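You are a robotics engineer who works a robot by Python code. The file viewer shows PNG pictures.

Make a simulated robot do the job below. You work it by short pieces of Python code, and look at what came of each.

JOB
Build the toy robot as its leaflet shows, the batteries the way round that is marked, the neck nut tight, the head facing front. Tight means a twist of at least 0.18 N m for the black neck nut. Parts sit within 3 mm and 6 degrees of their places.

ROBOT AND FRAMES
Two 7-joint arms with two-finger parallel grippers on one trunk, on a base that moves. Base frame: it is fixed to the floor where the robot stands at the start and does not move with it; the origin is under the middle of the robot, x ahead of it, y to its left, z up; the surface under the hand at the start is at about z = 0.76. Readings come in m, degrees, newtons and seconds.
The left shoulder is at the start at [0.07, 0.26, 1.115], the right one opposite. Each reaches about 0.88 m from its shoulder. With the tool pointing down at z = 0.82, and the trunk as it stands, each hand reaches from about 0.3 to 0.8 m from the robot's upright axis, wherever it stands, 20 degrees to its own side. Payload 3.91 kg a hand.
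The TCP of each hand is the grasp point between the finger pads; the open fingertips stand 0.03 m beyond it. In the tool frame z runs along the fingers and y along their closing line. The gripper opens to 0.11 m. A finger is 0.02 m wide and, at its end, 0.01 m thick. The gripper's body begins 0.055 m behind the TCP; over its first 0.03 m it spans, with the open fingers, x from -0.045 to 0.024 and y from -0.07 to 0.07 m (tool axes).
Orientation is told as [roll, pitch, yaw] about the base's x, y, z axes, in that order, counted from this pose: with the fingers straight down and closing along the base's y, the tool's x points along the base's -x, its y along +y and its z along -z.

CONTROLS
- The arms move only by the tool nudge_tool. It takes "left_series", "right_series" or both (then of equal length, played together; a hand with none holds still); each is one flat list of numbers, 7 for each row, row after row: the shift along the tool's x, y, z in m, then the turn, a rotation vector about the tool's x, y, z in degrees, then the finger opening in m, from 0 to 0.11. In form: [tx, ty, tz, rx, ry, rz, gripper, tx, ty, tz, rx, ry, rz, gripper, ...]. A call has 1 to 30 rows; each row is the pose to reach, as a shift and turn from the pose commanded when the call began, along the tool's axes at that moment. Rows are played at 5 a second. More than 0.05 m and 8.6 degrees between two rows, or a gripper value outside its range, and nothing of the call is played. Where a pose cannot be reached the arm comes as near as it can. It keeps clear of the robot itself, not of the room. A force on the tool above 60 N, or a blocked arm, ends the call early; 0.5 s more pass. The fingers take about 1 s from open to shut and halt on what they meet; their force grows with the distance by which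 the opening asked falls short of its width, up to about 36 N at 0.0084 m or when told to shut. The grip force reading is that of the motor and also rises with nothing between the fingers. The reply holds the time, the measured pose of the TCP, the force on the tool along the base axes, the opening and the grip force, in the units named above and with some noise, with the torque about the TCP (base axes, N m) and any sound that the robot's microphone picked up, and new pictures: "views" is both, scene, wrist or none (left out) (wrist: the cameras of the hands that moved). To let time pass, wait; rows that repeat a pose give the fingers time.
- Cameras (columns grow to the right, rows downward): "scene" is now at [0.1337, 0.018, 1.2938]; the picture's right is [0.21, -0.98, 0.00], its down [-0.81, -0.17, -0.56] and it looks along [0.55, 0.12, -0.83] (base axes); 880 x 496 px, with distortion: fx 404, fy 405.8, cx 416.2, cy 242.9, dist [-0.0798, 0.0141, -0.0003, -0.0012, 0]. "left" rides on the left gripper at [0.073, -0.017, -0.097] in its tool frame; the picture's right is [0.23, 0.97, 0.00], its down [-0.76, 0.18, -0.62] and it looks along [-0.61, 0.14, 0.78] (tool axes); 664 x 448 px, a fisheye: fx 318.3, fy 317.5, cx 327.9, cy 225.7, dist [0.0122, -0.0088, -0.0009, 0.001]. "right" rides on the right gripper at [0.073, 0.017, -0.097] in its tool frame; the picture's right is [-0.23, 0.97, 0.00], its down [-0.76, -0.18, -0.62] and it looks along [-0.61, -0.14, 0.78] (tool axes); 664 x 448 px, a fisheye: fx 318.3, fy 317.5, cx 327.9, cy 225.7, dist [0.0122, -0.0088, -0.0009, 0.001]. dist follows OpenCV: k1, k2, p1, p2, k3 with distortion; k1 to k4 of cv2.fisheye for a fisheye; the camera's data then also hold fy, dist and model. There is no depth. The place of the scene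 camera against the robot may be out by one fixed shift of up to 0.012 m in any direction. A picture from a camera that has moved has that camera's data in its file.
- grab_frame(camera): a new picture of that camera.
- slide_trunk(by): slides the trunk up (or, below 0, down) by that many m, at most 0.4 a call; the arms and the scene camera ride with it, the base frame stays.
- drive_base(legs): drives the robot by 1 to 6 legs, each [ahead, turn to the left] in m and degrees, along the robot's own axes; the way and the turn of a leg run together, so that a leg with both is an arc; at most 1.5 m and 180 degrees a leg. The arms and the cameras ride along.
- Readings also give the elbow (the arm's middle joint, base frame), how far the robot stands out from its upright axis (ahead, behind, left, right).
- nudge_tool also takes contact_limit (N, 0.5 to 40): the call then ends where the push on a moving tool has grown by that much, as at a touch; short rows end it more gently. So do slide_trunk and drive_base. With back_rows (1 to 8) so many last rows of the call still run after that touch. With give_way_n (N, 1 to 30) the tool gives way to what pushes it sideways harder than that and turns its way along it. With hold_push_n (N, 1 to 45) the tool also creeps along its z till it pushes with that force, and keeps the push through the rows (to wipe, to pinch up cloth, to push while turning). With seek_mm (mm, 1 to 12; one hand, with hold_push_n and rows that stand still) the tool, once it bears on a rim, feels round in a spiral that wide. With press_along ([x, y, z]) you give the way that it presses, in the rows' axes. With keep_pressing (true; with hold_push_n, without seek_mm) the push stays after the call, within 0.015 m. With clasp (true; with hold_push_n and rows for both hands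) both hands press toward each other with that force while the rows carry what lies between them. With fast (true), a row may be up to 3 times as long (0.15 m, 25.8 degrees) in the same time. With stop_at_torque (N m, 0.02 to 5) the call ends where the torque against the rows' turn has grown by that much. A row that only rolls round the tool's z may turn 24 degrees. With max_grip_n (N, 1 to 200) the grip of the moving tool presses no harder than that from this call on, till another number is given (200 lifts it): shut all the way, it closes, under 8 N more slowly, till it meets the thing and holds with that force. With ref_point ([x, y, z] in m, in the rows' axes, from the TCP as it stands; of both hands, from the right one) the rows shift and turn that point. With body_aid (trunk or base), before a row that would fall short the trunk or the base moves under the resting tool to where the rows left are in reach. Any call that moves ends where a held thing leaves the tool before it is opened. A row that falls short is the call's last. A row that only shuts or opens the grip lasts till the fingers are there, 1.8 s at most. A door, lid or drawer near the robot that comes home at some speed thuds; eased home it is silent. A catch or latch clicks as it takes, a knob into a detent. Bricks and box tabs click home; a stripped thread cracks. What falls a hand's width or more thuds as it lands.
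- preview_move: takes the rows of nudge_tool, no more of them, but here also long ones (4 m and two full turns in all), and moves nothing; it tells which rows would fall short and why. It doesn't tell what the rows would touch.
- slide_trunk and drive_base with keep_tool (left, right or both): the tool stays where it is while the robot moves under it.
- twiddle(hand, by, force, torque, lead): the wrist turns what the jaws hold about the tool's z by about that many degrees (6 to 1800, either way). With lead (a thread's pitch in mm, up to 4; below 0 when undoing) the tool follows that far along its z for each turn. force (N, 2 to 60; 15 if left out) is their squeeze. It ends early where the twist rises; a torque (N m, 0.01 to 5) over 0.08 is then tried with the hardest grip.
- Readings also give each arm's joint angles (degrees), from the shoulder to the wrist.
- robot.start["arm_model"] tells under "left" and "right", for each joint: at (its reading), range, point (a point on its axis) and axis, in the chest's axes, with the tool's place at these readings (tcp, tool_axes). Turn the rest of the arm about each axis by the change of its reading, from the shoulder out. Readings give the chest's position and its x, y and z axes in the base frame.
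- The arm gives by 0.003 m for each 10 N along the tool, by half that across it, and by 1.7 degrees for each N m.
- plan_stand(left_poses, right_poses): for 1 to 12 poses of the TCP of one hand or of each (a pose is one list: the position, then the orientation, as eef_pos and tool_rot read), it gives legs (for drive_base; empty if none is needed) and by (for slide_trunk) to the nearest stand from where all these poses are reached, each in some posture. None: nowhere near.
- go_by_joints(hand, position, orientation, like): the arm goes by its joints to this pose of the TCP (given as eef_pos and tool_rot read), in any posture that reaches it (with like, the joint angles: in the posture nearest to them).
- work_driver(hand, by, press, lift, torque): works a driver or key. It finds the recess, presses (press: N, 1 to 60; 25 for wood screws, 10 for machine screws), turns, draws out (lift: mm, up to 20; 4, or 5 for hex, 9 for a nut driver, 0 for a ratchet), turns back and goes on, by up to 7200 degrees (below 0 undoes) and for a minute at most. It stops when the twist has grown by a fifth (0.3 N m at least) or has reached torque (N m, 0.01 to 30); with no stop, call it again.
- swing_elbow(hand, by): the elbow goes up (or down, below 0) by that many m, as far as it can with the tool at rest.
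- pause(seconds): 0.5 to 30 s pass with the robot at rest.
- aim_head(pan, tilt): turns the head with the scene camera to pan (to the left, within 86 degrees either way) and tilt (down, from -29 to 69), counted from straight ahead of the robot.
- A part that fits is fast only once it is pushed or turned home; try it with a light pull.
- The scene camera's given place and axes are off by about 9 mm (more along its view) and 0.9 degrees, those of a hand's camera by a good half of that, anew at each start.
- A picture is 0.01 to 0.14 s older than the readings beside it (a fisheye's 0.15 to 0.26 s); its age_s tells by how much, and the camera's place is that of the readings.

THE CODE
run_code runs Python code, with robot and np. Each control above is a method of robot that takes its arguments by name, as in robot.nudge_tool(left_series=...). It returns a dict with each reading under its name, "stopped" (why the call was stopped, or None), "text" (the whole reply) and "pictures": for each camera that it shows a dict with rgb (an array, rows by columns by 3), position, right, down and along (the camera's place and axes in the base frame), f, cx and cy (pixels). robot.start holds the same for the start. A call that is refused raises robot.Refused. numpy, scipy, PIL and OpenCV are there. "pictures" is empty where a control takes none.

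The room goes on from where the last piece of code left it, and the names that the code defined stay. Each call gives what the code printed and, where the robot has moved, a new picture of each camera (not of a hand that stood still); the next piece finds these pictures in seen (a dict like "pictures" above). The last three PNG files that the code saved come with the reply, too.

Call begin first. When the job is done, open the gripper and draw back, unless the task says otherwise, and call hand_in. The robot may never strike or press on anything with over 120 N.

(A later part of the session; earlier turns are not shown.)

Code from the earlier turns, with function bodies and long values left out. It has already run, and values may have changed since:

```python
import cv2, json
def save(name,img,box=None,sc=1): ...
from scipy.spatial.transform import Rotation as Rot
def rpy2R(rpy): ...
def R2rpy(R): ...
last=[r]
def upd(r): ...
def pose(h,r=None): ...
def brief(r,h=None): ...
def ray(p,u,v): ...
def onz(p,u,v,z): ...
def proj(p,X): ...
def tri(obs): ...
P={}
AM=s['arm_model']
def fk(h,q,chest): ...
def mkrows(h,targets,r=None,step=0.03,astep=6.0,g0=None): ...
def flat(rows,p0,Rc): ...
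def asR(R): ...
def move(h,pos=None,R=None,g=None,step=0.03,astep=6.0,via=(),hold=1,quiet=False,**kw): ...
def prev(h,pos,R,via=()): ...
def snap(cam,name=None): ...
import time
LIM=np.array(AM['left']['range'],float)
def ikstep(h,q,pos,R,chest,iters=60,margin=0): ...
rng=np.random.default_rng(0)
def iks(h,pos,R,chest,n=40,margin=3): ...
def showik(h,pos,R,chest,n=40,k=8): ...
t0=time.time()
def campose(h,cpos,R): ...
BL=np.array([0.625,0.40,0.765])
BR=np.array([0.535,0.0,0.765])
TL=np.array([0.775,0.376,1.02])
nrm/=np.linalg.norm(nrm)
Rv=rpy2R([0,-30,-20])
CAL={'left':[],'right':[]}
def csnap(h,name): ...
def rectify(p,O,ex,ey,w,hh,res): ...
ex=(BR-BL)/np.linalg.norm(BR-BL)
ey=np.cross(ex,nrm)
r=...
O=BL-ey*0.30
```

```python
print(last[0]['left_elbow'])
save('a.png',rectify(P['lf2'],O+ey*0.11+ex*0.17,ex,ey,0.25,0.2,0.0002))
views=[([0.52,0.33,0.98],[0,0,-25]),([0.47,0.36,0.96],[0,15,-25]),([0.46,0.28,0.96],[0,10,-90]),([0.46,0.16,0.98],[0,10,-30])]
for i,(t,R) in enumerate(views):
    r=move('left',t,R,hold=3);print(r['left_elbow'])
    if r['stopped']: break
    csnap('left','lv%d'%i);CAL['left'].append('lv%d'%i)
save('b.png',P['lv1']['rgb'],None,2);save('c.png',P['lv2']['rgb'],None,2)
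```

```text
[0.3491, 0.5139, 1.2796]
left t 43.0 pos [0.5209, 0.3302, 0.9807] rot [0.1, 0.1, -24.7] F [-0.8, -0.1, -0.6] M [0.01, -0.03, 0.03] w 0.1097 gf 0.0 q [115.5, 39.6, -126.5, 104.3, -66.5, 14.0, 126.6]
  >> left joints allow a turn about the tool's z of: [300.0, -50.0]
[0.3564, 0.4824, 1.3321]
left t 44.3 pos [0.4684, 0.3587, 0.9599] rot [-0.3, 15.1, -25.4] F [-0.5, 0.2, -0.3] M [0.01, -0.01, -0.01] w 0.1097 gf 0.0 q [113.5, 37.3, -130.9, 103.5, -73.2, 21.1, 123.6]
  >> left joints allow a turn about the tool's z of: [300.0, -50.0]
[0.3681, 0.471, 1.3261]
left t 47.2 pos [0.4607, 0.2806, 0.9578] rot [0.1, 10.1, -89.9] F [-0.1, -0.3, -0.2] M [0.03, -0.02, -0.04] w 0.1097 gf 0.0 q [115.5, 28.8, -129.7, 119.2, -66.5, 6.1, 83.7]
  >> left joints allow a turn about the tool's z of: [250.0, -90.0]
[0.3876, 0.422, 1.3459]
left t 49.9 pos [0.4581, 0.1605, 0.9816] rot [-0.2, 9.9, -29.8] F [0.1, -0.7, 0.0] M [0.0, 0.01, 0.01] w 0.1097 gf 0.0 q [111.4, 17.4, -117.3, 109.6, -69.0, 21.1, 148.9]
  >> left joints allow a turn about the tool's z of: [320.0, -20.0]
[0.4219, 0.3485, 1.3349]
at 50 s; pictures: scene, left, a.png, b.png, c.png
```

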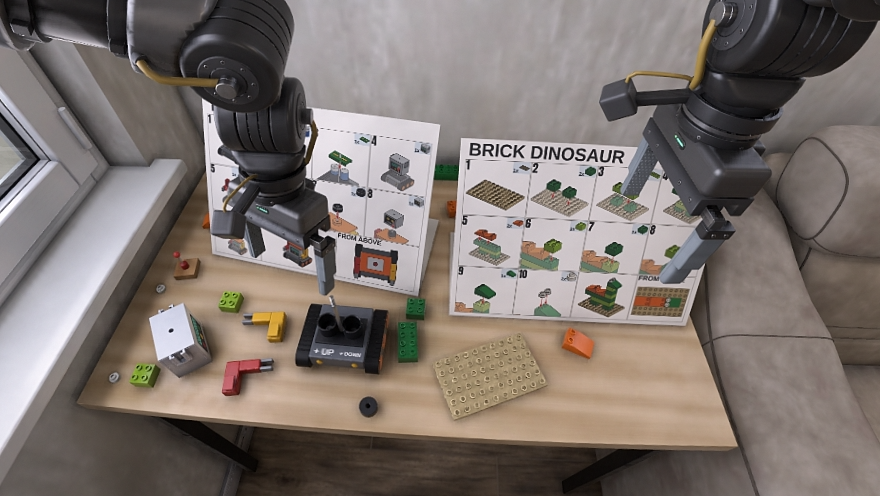

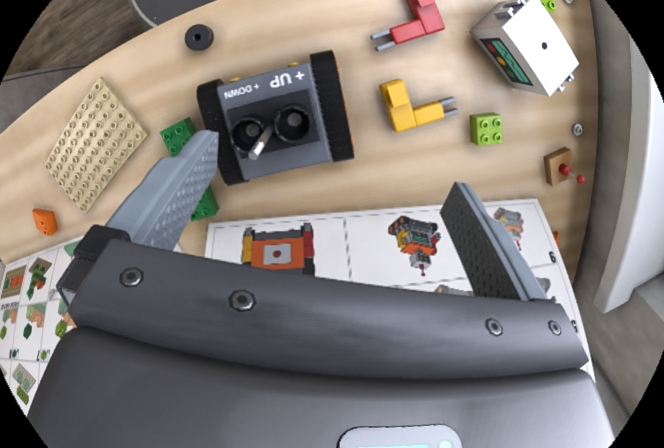

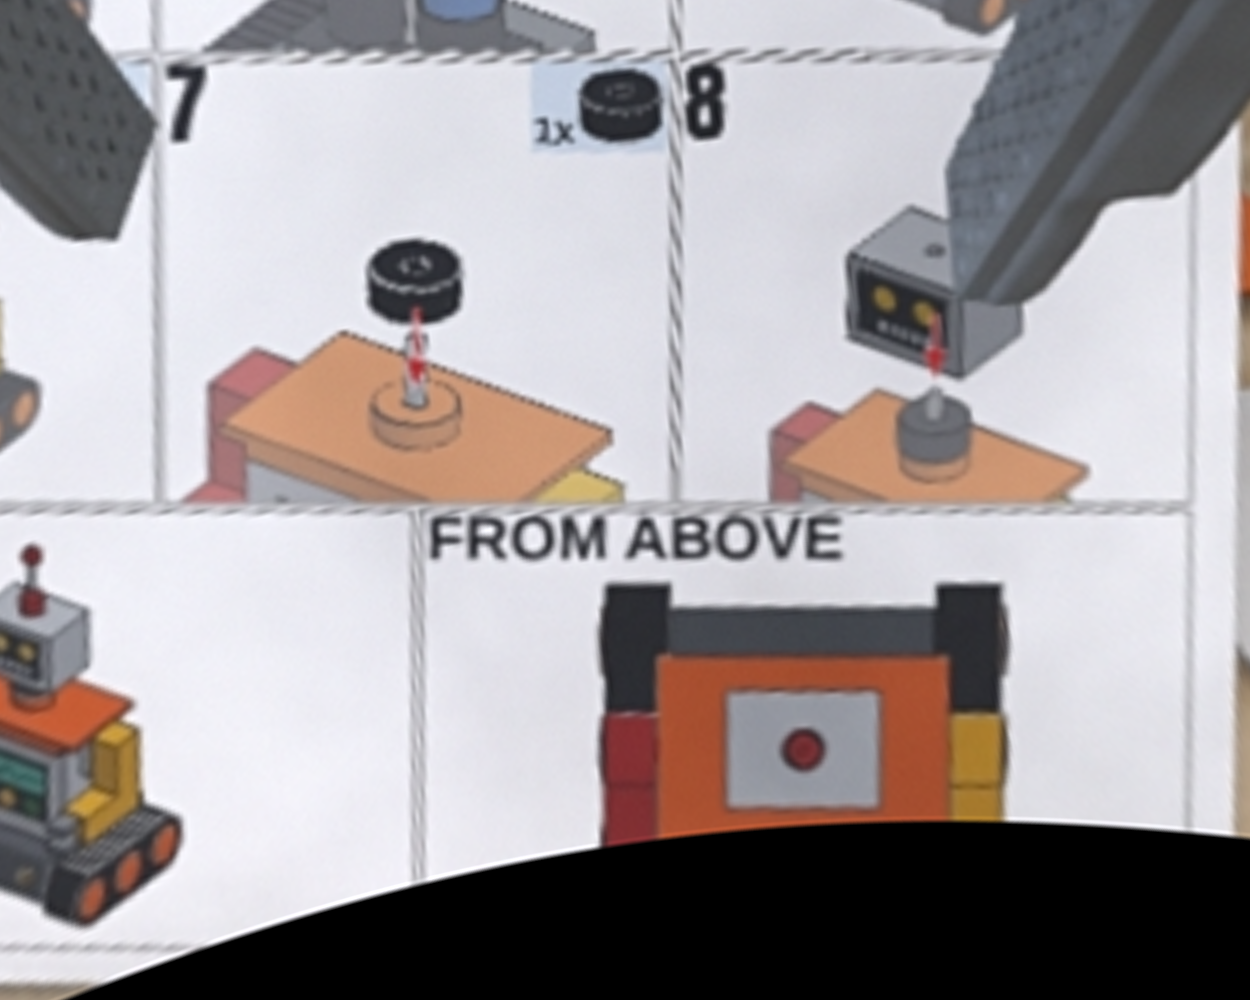

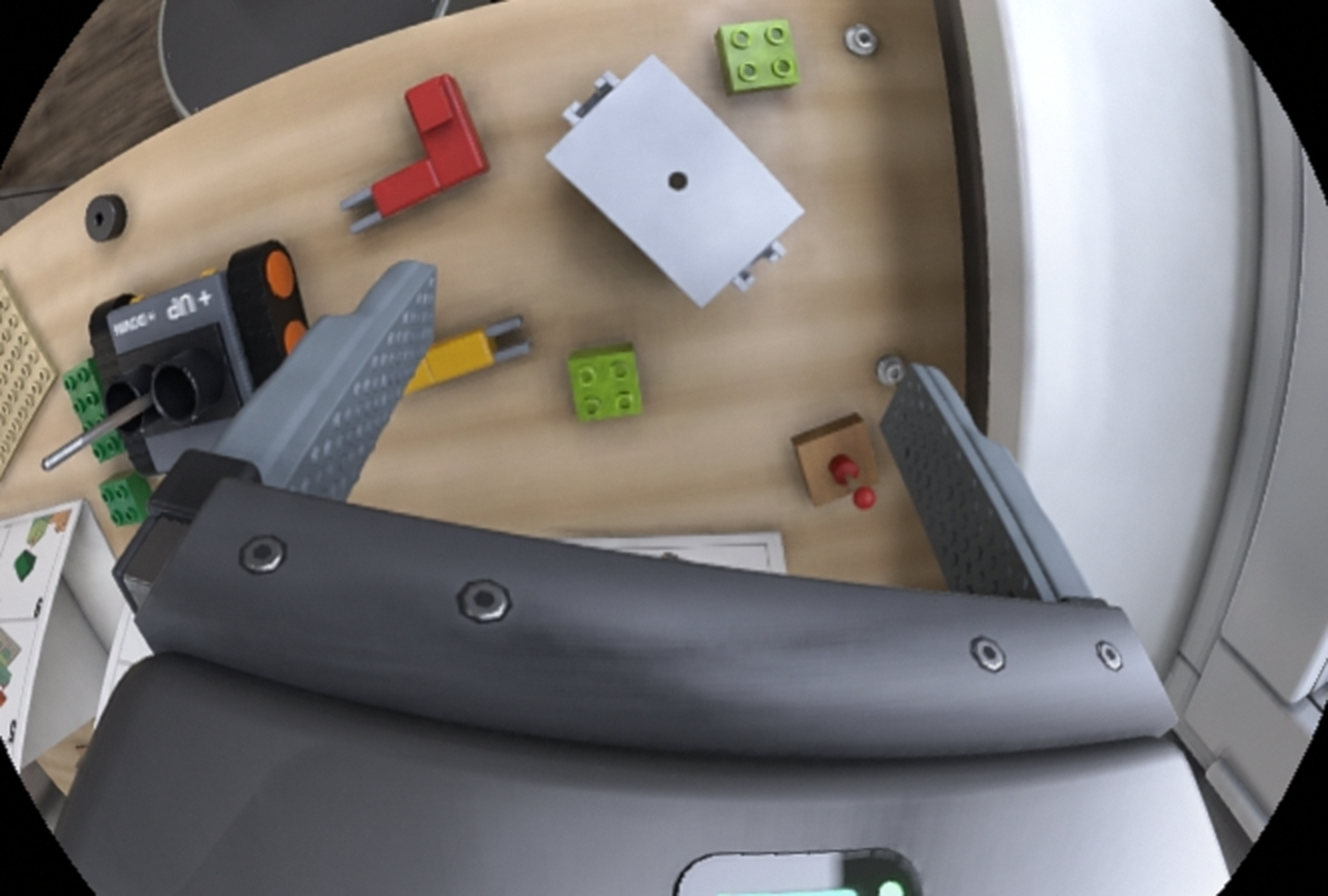

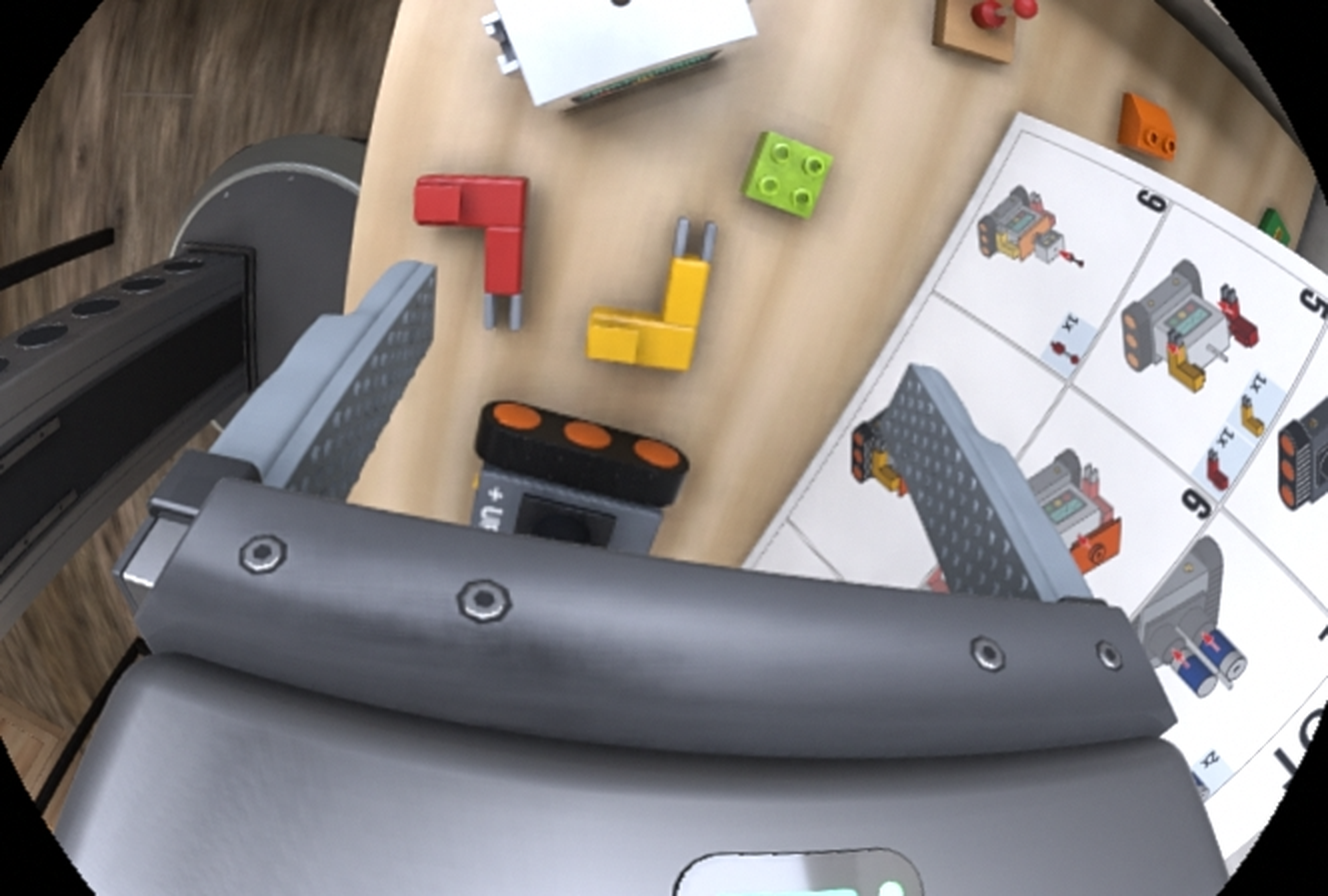

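```python
for k in range(3):
    p=snap('left');print(p['position'],p['along'],p['right'],p['age_s'])
views=[([0.44,0.14,0.98],[0,0,-90]),([0.42,0.20,0.98],[0,0,-150]),([0.44,0.28,0.96],[0,0,-200]),([0.42,0.30,0.97],[0,0,-260]),([0.46,0.36,0.98],[-10,0,-200]),([0.45,0.36,0.98],[10,0,-130]),([0.46,0.30,1.05],[0,0,-60])]
for i,(t,R) in enumerate(views):
    r=move('left',t,R,hold=4,astep=8);print(r['left_elbow'])
    if r['stopped']: break
    csnap('left','lw%d'%i);CAL['left'].append('lw%d'%i)
save('a.png',P['lw2']['rgb'],None,2);save('b.png',P['lw3']['rgb'],None,2);save('c.png',P['lw4']['rgb'],None,2)
```

```text
[0.4025 0.1747 1.0901] [ 0.472  -0.1109 -0.8746] [0.2908 0.9561 0.0358] 0.219
[0.4025 0.1747 1.0901] [ 0.472  -0.1109 -0.8746] [0.2908 0.9561 0.0358] 0.219
[0.4025 0.1747 1.0901] [ 0.472  -0.1109 -0.8746] [0.2908 0.9561 0.0358] 0.219
left t 52.4 pos [0.4426, 0.1397, 0.9793] rot [0.0, 0.4, -90.2] F [0.4, -0.2, -0.1] M [-0.02, 0.02, -0.01] w 0.1097 gf 0.2 q [113.8, 17.6, -118.2, 120.2, -61.6, 9.7, 99.1]
  >> left joints allow a turn about the tool's z of: [270.0, -70.0]
[0.4138, 0.3515, 1.3523]
left t 54.9 pos [0.4193, 0.2014, 0.981] rot [0.3, -0.3, -149.7] F [-0.7, -0.6, 0.1] M [-0.01, -0.03, 0.0] w 0.1097 gf 0.1 q [116.9, 27.1, -122.7, 128.7, -59.9, 6.9, 36.8]
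  >> left joints allow a turn about the tool's z of: [210.0, -130.0]
[0.3891, 0.4083, 1.361]
left t 57.2 pos [0.4389, 0.2795, 0.9593] rot [0.1, 0.1, 159.9] F [-0.2, -0.6, 0.0] M [0.04, -0.04, 0.0] w 0.1097 gf 0.0 q [114.8, 38.4, -126.4, 124.2, -62.7, 5.0, -29.4]
  >> left joints allow a turn about the tool's z of: [140.0, -200.0]
[0.3615, 0.4765, 1.3301]
left t 59.7 pos [0.4207, 0.2994, 0.9715] rot [-0.2, -0.1, 100.1] F [-0.9, -0.6, -0.2] M [0.01, -0.01, -0.02] w 0.1097 gf 0.1 q [116.5, 43.1, -124.8, 128.6, -66.0, 5.1, -89.1]
  >> left joints allow a turn about the tool's z of: [80.0, -260.0]
[0.3448, 0.5014, 1.3302]
left t 62.2 pos [0.4618, 0.3607, 0.9783] rot [-10.2, 0.1, 159.5] F [-0.3, -0.5, -0.8] M [-0.02, 0.01, 0.04] w 0.1097 gf 0.1 q [117.1, 43.9, -126.6, 120.9, -73.7, 1.7, -38.6]
  >> left joints allow a turn about the tool's z of: [130.0, -210.0]
[0.3377, 0.5042, 1.3301]
left t 64.8 pos [0.4596, 0.3374, 0.9842] rot [-3.0, 3.3, -173.0] F [0.2, -0.3, -0.4] M [0.06, -0.04, 0.01] w 0.1097 gf 0.1 q [116.8, 46.8, -123.9, 120.5, -71.2, 5.1, -12.8]
STOPPED stopped in row 6 (left hand): the arm was blocked (forearm on something outside); the commanded pose is now the measured one
  >> left joints allow a turn about the tool's z of: [160.0, -180.0]
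  >> the left forearm leant on something, up to 69 N
  >> hardest press of base, trunk or arm so far: 68 N
  >> stops so far: 1
  >> stopped in row 6 (left hand): the arm was blocked (forearm on something outside); the commanded pose is now the measured one
[0.3302, 0.5173, 1.3218]
at 65 s; hardest press of base, trunk or arm so far: 68 N; pictures: scene, right, left, a.png, b.png, c.png
```

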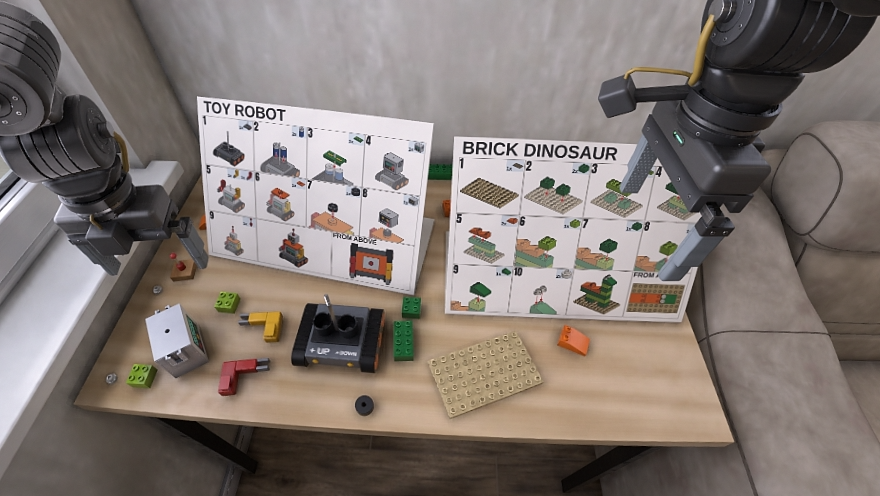

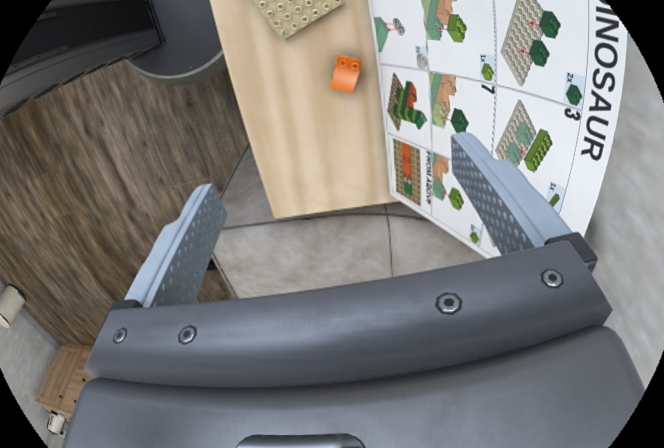

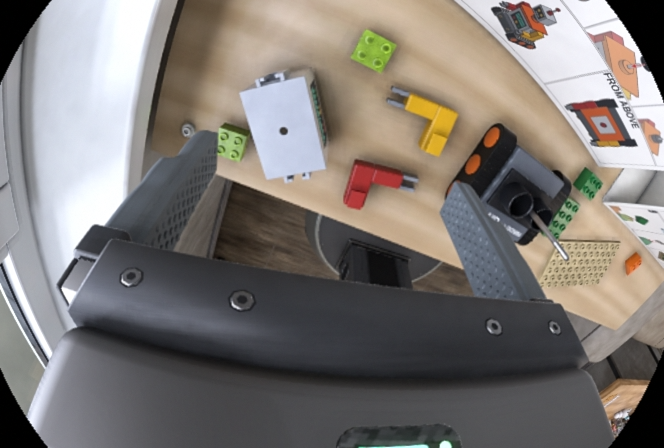

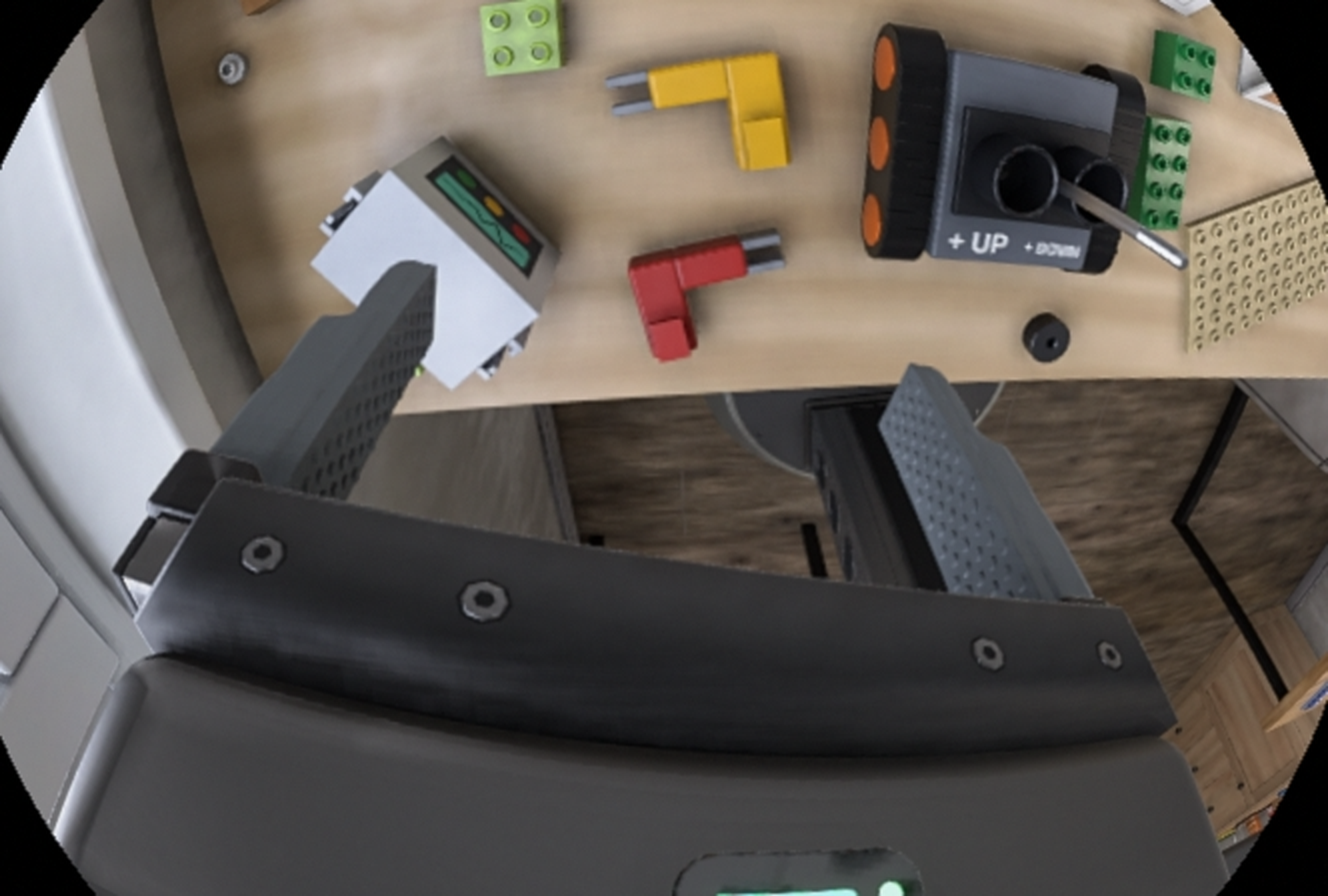

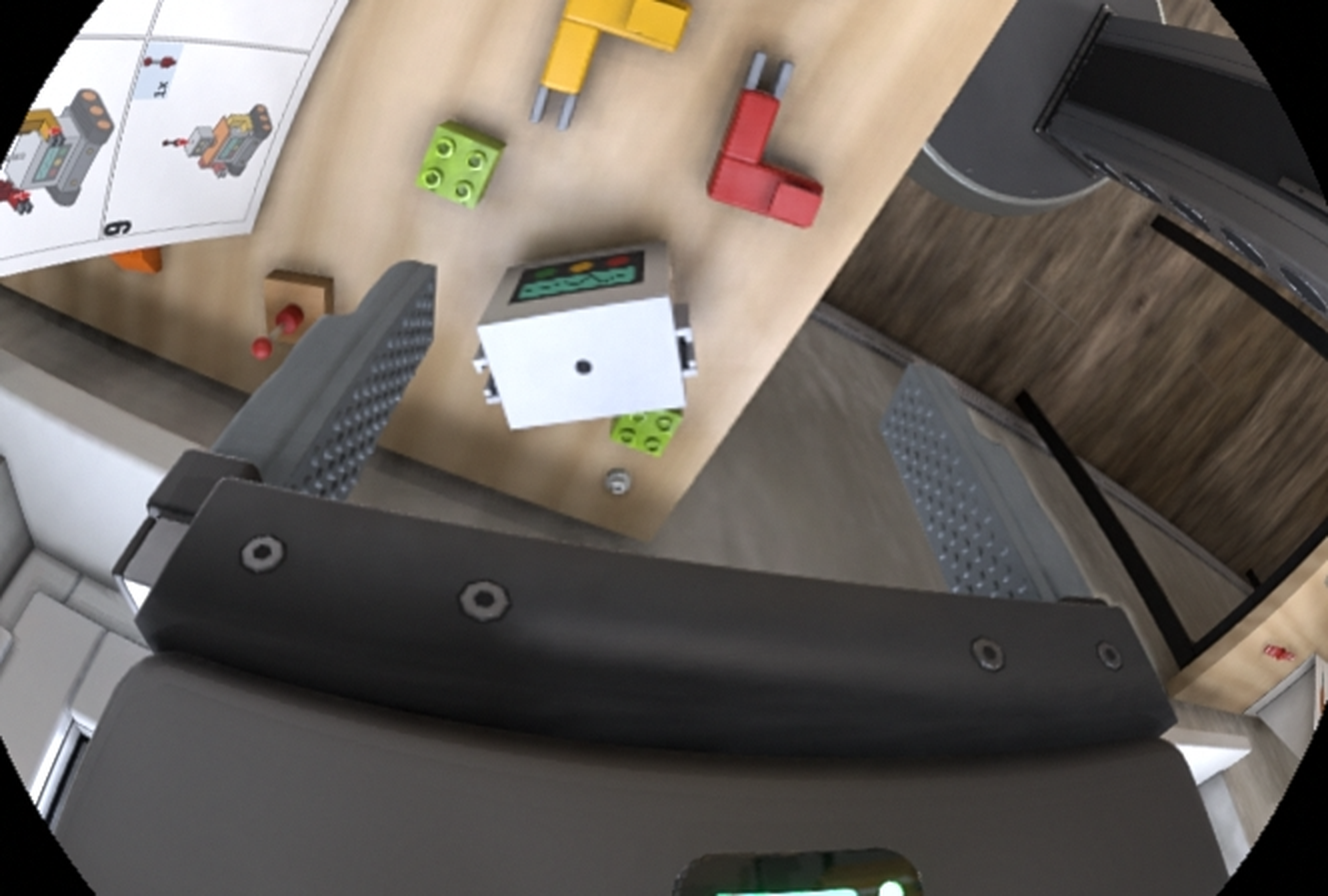

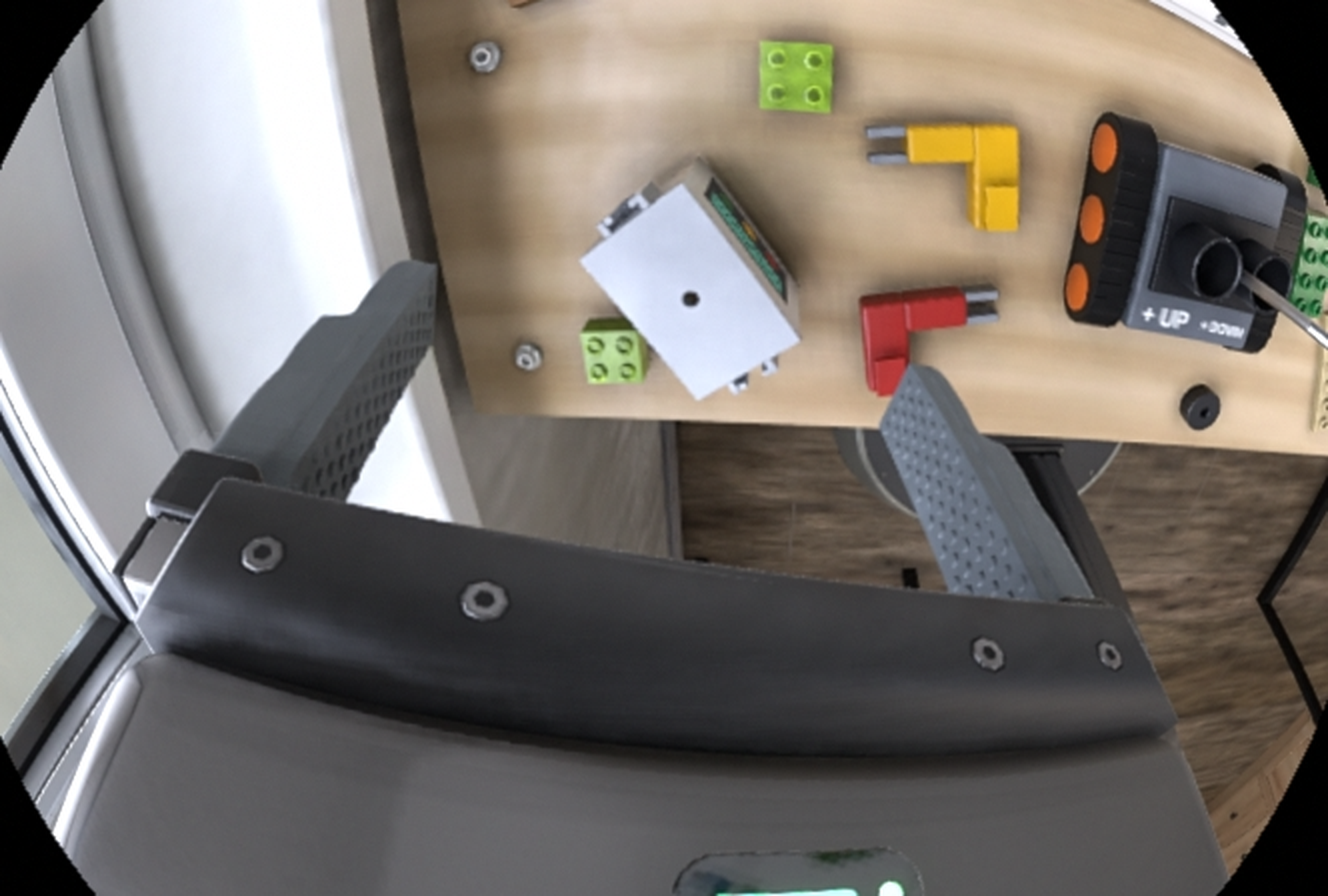

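```python
print(last[0]['text'])
r=move('left',[0.46,0.28,0.99],[-8,0,-190],step=0.02,astep=4);print(r['left_elbow'])
r=move('left',[0.45,0.17,1.02],[0,0,-150],step=0.02,astep=4);print(r['left_elbow'],r['robot x, y, heading'],r['chest position'])
r=upd(robot.aim_head(pan=62,tilt=0));P['w1']=r['pictures']['scene'];save('a.png',P['w1']['rgb'],None,1.6)
```

```text
time_s: 64.8
left_eef_pos: [0.4596, 0.3374, 0.9842]
left_tool_rot: [-3.0, 3.3, -173.0]
left_ft_force: [0.2, -0.3, -0.4]
left_moment: [0.06, -0.04, 0.01]
left_grip_width: 0.1097
left_gripper_force: 0.1
left_joint angles: [116.8, 46.8, -123.9, 120.5, -71.2, 5.1, -12.8]
left_elbow: [0.3302, 0.5173, 1.3218]
right_eef_pos: [0.4153, -0.2573, 1.1013]
right_tool_rot: [0.3, 0.3, -90.4]
right_ft_force: [-0.6, -0.9, 0.1]
right_moment: [0.02, -0.01, 0.03]
right_grip_width: 0.11
right_gripper_force: 0.1
right_joint angles: [133.0, 36.5, -117.4, 128.1, -69.1, 26.4, -91.8]
right_elbow: [0.3122, -0.4655, 1.4205]
left joints allow a turn about the tool's z of: [160.0, -180.0]
the left forearm leant on something, up to 69 N
trunk travel left (down, up): [-0.724, 0.216]
robot x, y, heading: [-0.001, 0.0019, -0.3]
stands out: [0.549, 0.284, 0.59, 0.547]
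chest position: [-0.002, -0.0054, 1.2131]
chest axes: [[1.0, -0.0066, 0.0034], [0.0066, 1.0, 0.0055], [-0.0035, -0.0055, 1.0]]
head pan, tilt: [0.1, 50.0]
hardest press of base, trunk or arm so far: 68 N
stops so far: 1
stopped in row 6 (left hand): the arm was blocked (forearm on something outside); the commanded pose is now the measured one
left t 66.4 pos [0.4625, 0.2874, 0.9851] rot [-7.4, -0.1, 170.2] F [0.7, -0.4, 0.4] M [0.0, 0.0, -0.05] w 0.1097 gf 0.1 q [115.5, 35.3, -121.3, 121.1, -73.2, 7.5, -18.4]
  >> left joints allow a turn about the tool's z of: [150.0, -190.0]
  >> the left forearm leant on something, up to 35 N
  >> hardest press of base, trunk or arm so far: 68 N
  >> stops so far: 1
[0.3731, 0.4563, 1.3358]
left t 69.3 pos [0.4488, 0.169, 1.0205] rot [-0.4, 0.2, -150.1] F [1.2, -0.1, 0.3] M [-0.03, 0.01, 0.02] w 0.1097 gf 0.0 q [115.7, 24.6, -111.4, 121.0, -69.8, 14.8, 34.8]
  >> left joints allow a turn about the tool's z of: [210.0, -130.0]
  >> hardest press of base, trunk or arm so far: 68 N
  >> stops so far: 1
[0.3974, 0.387, 1.3556] [-0.0009, 0.0019, -0.3] [-0.0003, -0.0007, 1.2136]
at 71 s; hardest press of base, trunk or arm so far: 68 N; pictures: scene, right, left, a.png
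```

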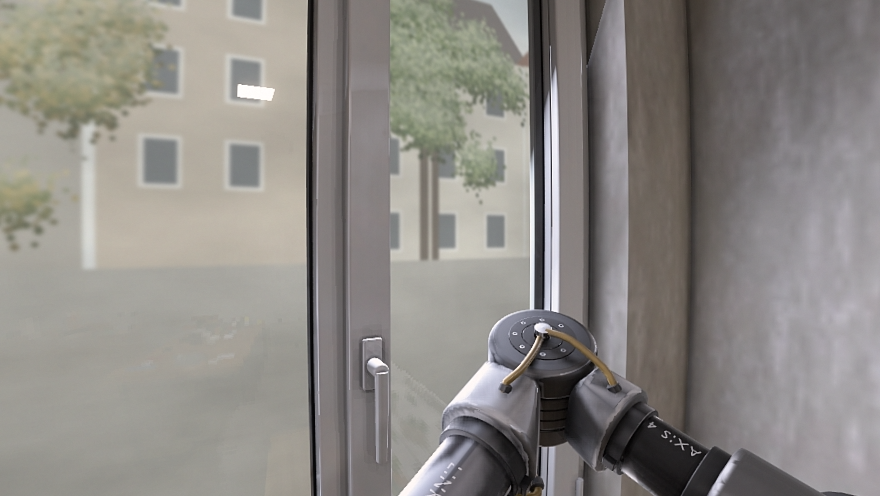

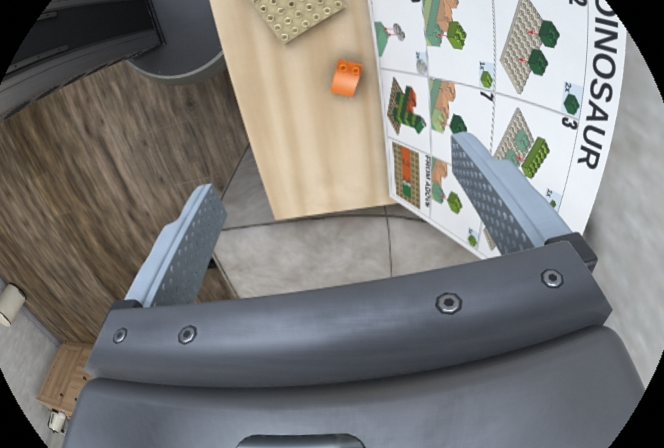

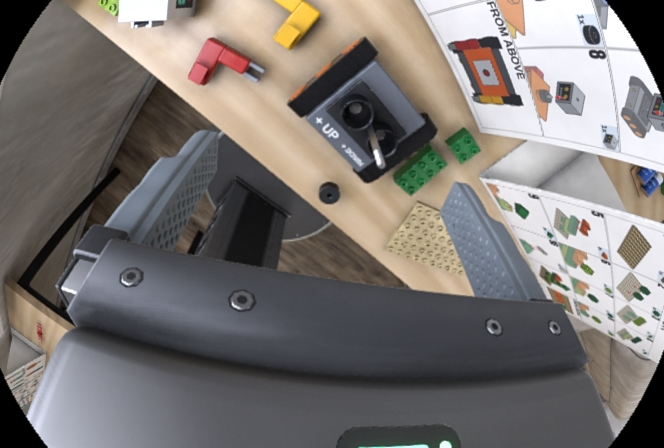

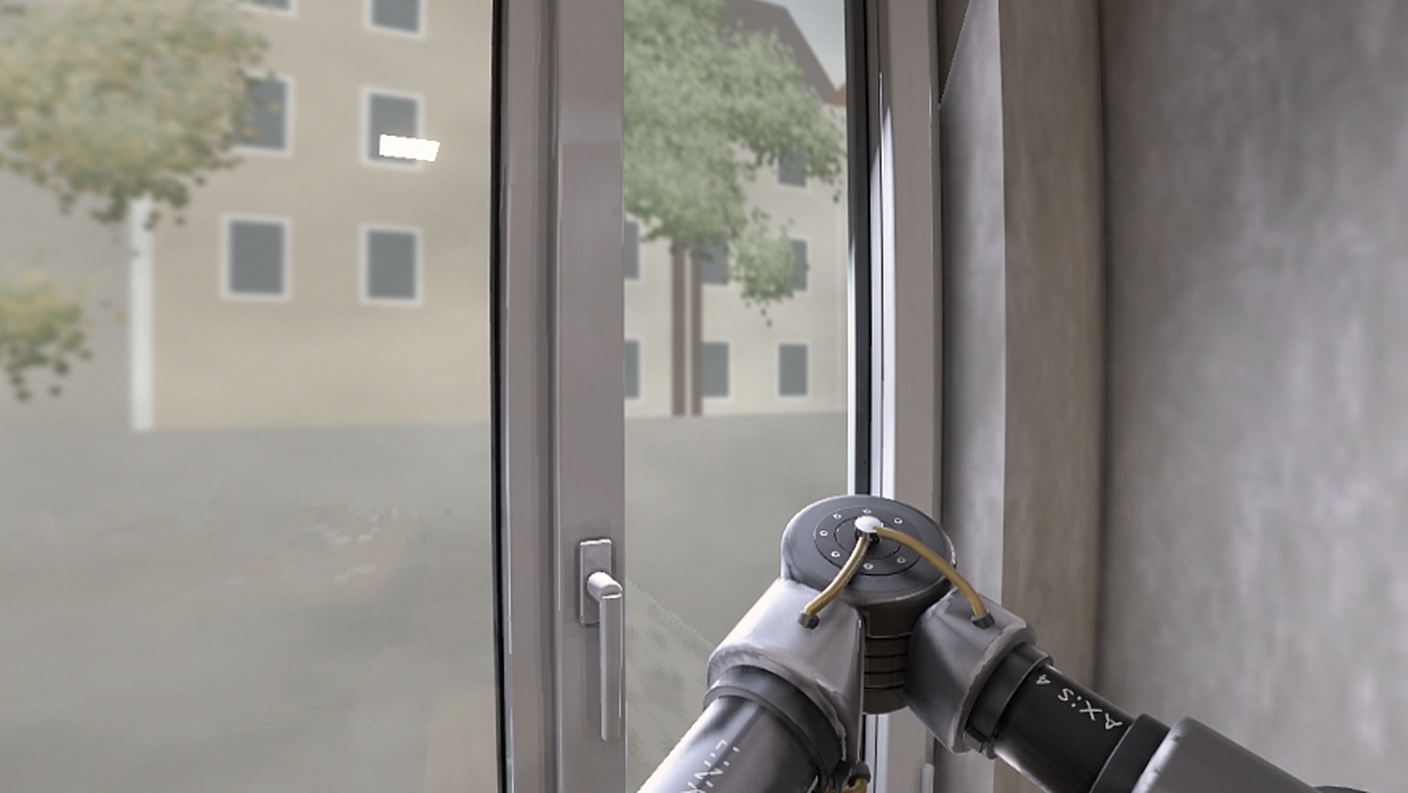

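```python
r=upd(robot.aim_head(pan=5,tilt=52))
print(r['robot x, y, heading'],r['chest axes'])
r=upd(robot.swing_elbow(hand='left',by=0.06));brief(r,'left');print(r['left_elbow'],r['stands out'])
r=move('left',[0.45,0.27,1.03],[0,0,-120]);print(r['left_elbow'],r['stands out'])
```

```text
[-0.0009, 0.0019, -0.3] [[1.0, -0.0067, -0.0002], [0.0067, 1.0, 0.0], [0.0002, 0.0, 1.0]]
left t 73.7 pos [0.4485, 0.1688, 1.0203] rot [-0.5, 0.2, -150.1] F [0.2, 0.3, 0.3] M [0.0, 0.02, -0.03] w 0.1097 gf 0.1 q [127.1, 18.4, -130.2, 121.9, -50.5, 17.0, 36.9]
  >> hardest press of base, trunk or arm so far: 68 N
  >> stops so far: 1
[0.3746, 0.3545, 1.4201] [0.528, 0.284, 0.431, 0.541]
left t 75.2 pos [0.4524, 0.2704, 1.0301] rot [0.5, -0.5, -120.1] F [0.7, -1.1, 1.0] M [0.01, 0.01, 0.02] w 0.1097 gf 0.0 q [125.0, 37.4, -125.2, 123.3, -64.4, 16.1, 51.4]
  >> left joints allow a turn about the tool's z of: [220.0, -120.0]
  >> hardest press of base, trunk or arm so far: 68 N
  >> stops so far: 1
[0.3405, 0.471, 1.3809] [0.516, 0.284, 0.549, 0.54]
at 75 s; hardest press of base, trunk or arm so far: 68 N; pictures: scene, left
```

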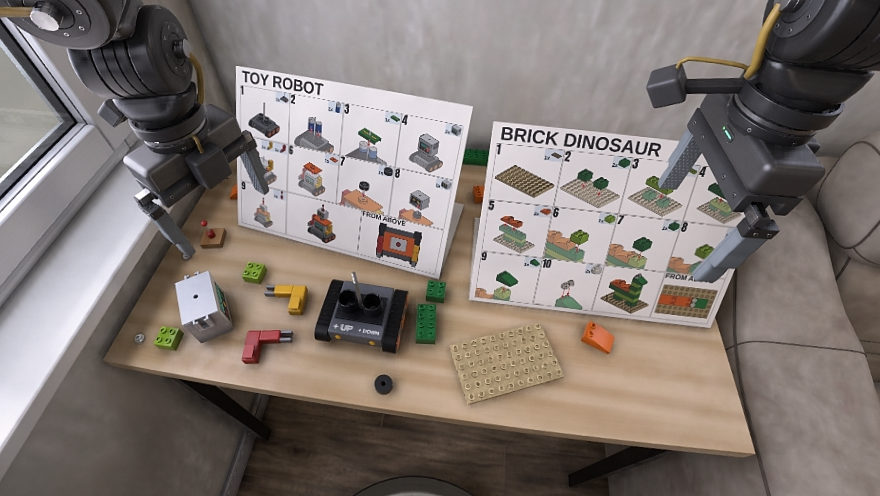

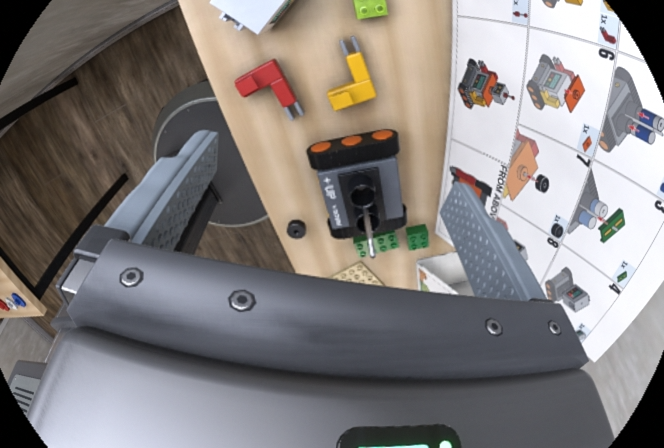

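```python
csnap('left','lw5');CAL['left'].append('lw5')
r=move('left',[0.46,0.21,1.05],[0,0,-120]);print(r['left_elbow'],r['stands out'])
def brief(r,h=None):
    for hh in ([h] if h else ['left','right']):
        print(hh,'t',r['time_s'],'pos',r[hh+'_eef_pos'],'rot',r[hh+'_tool_rot'],'F',r[hh+'_ft_force'],'M',r[hh+'_moment'],'w',r[hh+'_grip_width'],'gf',r[hh+'_gripper_force'],'q',np.round(r[hh+'_joint angles']).astype(int).tolist(),'elb',np.round(r[hh+'_elbow'],2).tolist(),'out',r['stands out'][2])
    if r['stopped']: print('STOPPED',r['stopped'])
    known=['time_s','left_','right_','trunk travel','robot x','stands out','chest ','head pan','left joints allow','right joints allow','hardest press of base, trunk or arm so far: 68 N','stops so far']
    for l in r['text'].split('\n'):
        if not any(l.startswith(k) for k in known): print('  >>',l)
views=[([0.42,-0.2,1.0],[0,0,-90]),([0.42,-0.12,0.95],[0,10,-30]),([0.44,-0.2,0.97],[0,-15,-30]),([0.42,-0.15,0.95],[0,0,-150]),([0.42,-0.1,0.95],[0,0,-200]),([0.42,-0.08,0.97],[0,0,-250]),([0.42,-0.15,1.0],[10,0,-290]),([0.42,-0.05,0.96],[10,0,-270])]
for i,(t,R) in enumerate(views):
    r=move('right',t,R,hold=4,astep=8)
    if r['stopped']: break
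    csnap('right','rv%d'%i);CAL['right'].append('rv%d'%i)
save('a.png',P['rv2']['rgb'],None,1);save('b.png',P['rv5']['rgb'],None,2);save('c.png',P['rv6']['rgb'],None,1)
```

```text
left t 76.2 pos [0.4589, 0.2088, 1.0504] rot [-0.1, 0.3, -120.1] F [0.0, -0.9, -0.6] M [0.02, 0.03, 0.0] w 0.1097 gf 0.1 q [124.7, 28.6, -120.0, 120.9, -64.8, 19.8, 58.9]
  >> left joints allow a turn about the tool's z of: [230.0, -110.0]
  >> hardest press of base, trunk or arm so far: 68 N
  >> stops so far: 1
[0.3667, 0.4136, 1.3965] [0.523, 0.284, 0.493, 0.541]
right t 77.9 pos [0.4205, -0.2009, 1.0] rot [-0.1, -0.1, -89.9] F [-0.2, -0.9, 0.6] M [0.04, 0.01, 0.0] w 0.11 gf 0.0 q [118, 28, -119, 128, -63, 10, -84] elb [0.38, -0.42, 1.36] out 0.495
right t 80.4 pos [0.419, -0.1205, 0.9513] rot [0.0, 10.0, -29.9] F [0.3, -0.6, -0.8] M [0.01, -0.01, -0.01] w 0.11 gf 0.0 q [109, 18, -118, 118, -56, 14, -143] elb [0.42, -0.36, 1.32] out 0.495
right t 82.1 pos [0.4395, -0.2007, 0.9674] rot [0.2, -14.9, -30.1] F [0.5, 0.4, 0.0] M [-0.01, -0.02, -0.01] w 0.11 gf 0.2 q [116, 18, -125, 132, -65, -8, -134] elb [0.41, -0.36, 1.36] out 0.495
right t 86.2 pos [0.4204, -0.1494, 0.9497] rot [-0.1, -0.1, -150.0] F [0.4, 0.8, -0.3] M [0.0, -0.01, -0.01] w 0.11 gf 0.1 q [110, 19, -118, 124, -62, 4, -18] elb [0.42, -0.36, 1.33] out 0.495
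right t 88.5 pos [0.4193, -0.099, 0.9502] rot [0.3, 0.3, 160.0] F [-0.9, -1.0, -0.3] M [-0.01, 0.0, -0.02] w 0.11 gf 0.0 q [108, 12, -114, 120, -64, 5, 36] elb [0.43, -0.31, 1.32] out 0.495
right t 90.8 pos [0.4204, -0.0798, 0.9695] rot [0.0, 0.0, 110.0] F [1.2, -0.3, 0.0] M [0.01, 0.0, 0.0] w 0.11 gf 0.1 q [108, 10, -109, 119, -68, 8, 87] elb [0.43, -0.3, 1.32] out 0.495
right t 93.0 pos [0.4201, -0.1514, 0.9999] rot [10.1, -0.1, 69.9] F [0.6, -0.3, -0.2] M [-0.03, -0.05, -0.02] w 0.11 gf 0.1 q [109, 25, -107, 120, -69, 20, 115] elb [0.41, -0.39, 1.32] out 0.494
right t 94.8 pos [0.4193, -0.0505, 0.9626] rot [9.9, 0.0, 89.9] F [-0.2, -0.3, 0.2] M [-0.01, 0.01, -0.01] w 0.11 gf 0.1 q [105, 6, -108, 108, -68, 19, 101] elb [0.44, -0.28, 1.3] out 0.495
at 95 s; hardest press of base, trunk or arm so far: 68 N; pictures: scene, right, left, a.png, b.png, c.png
```

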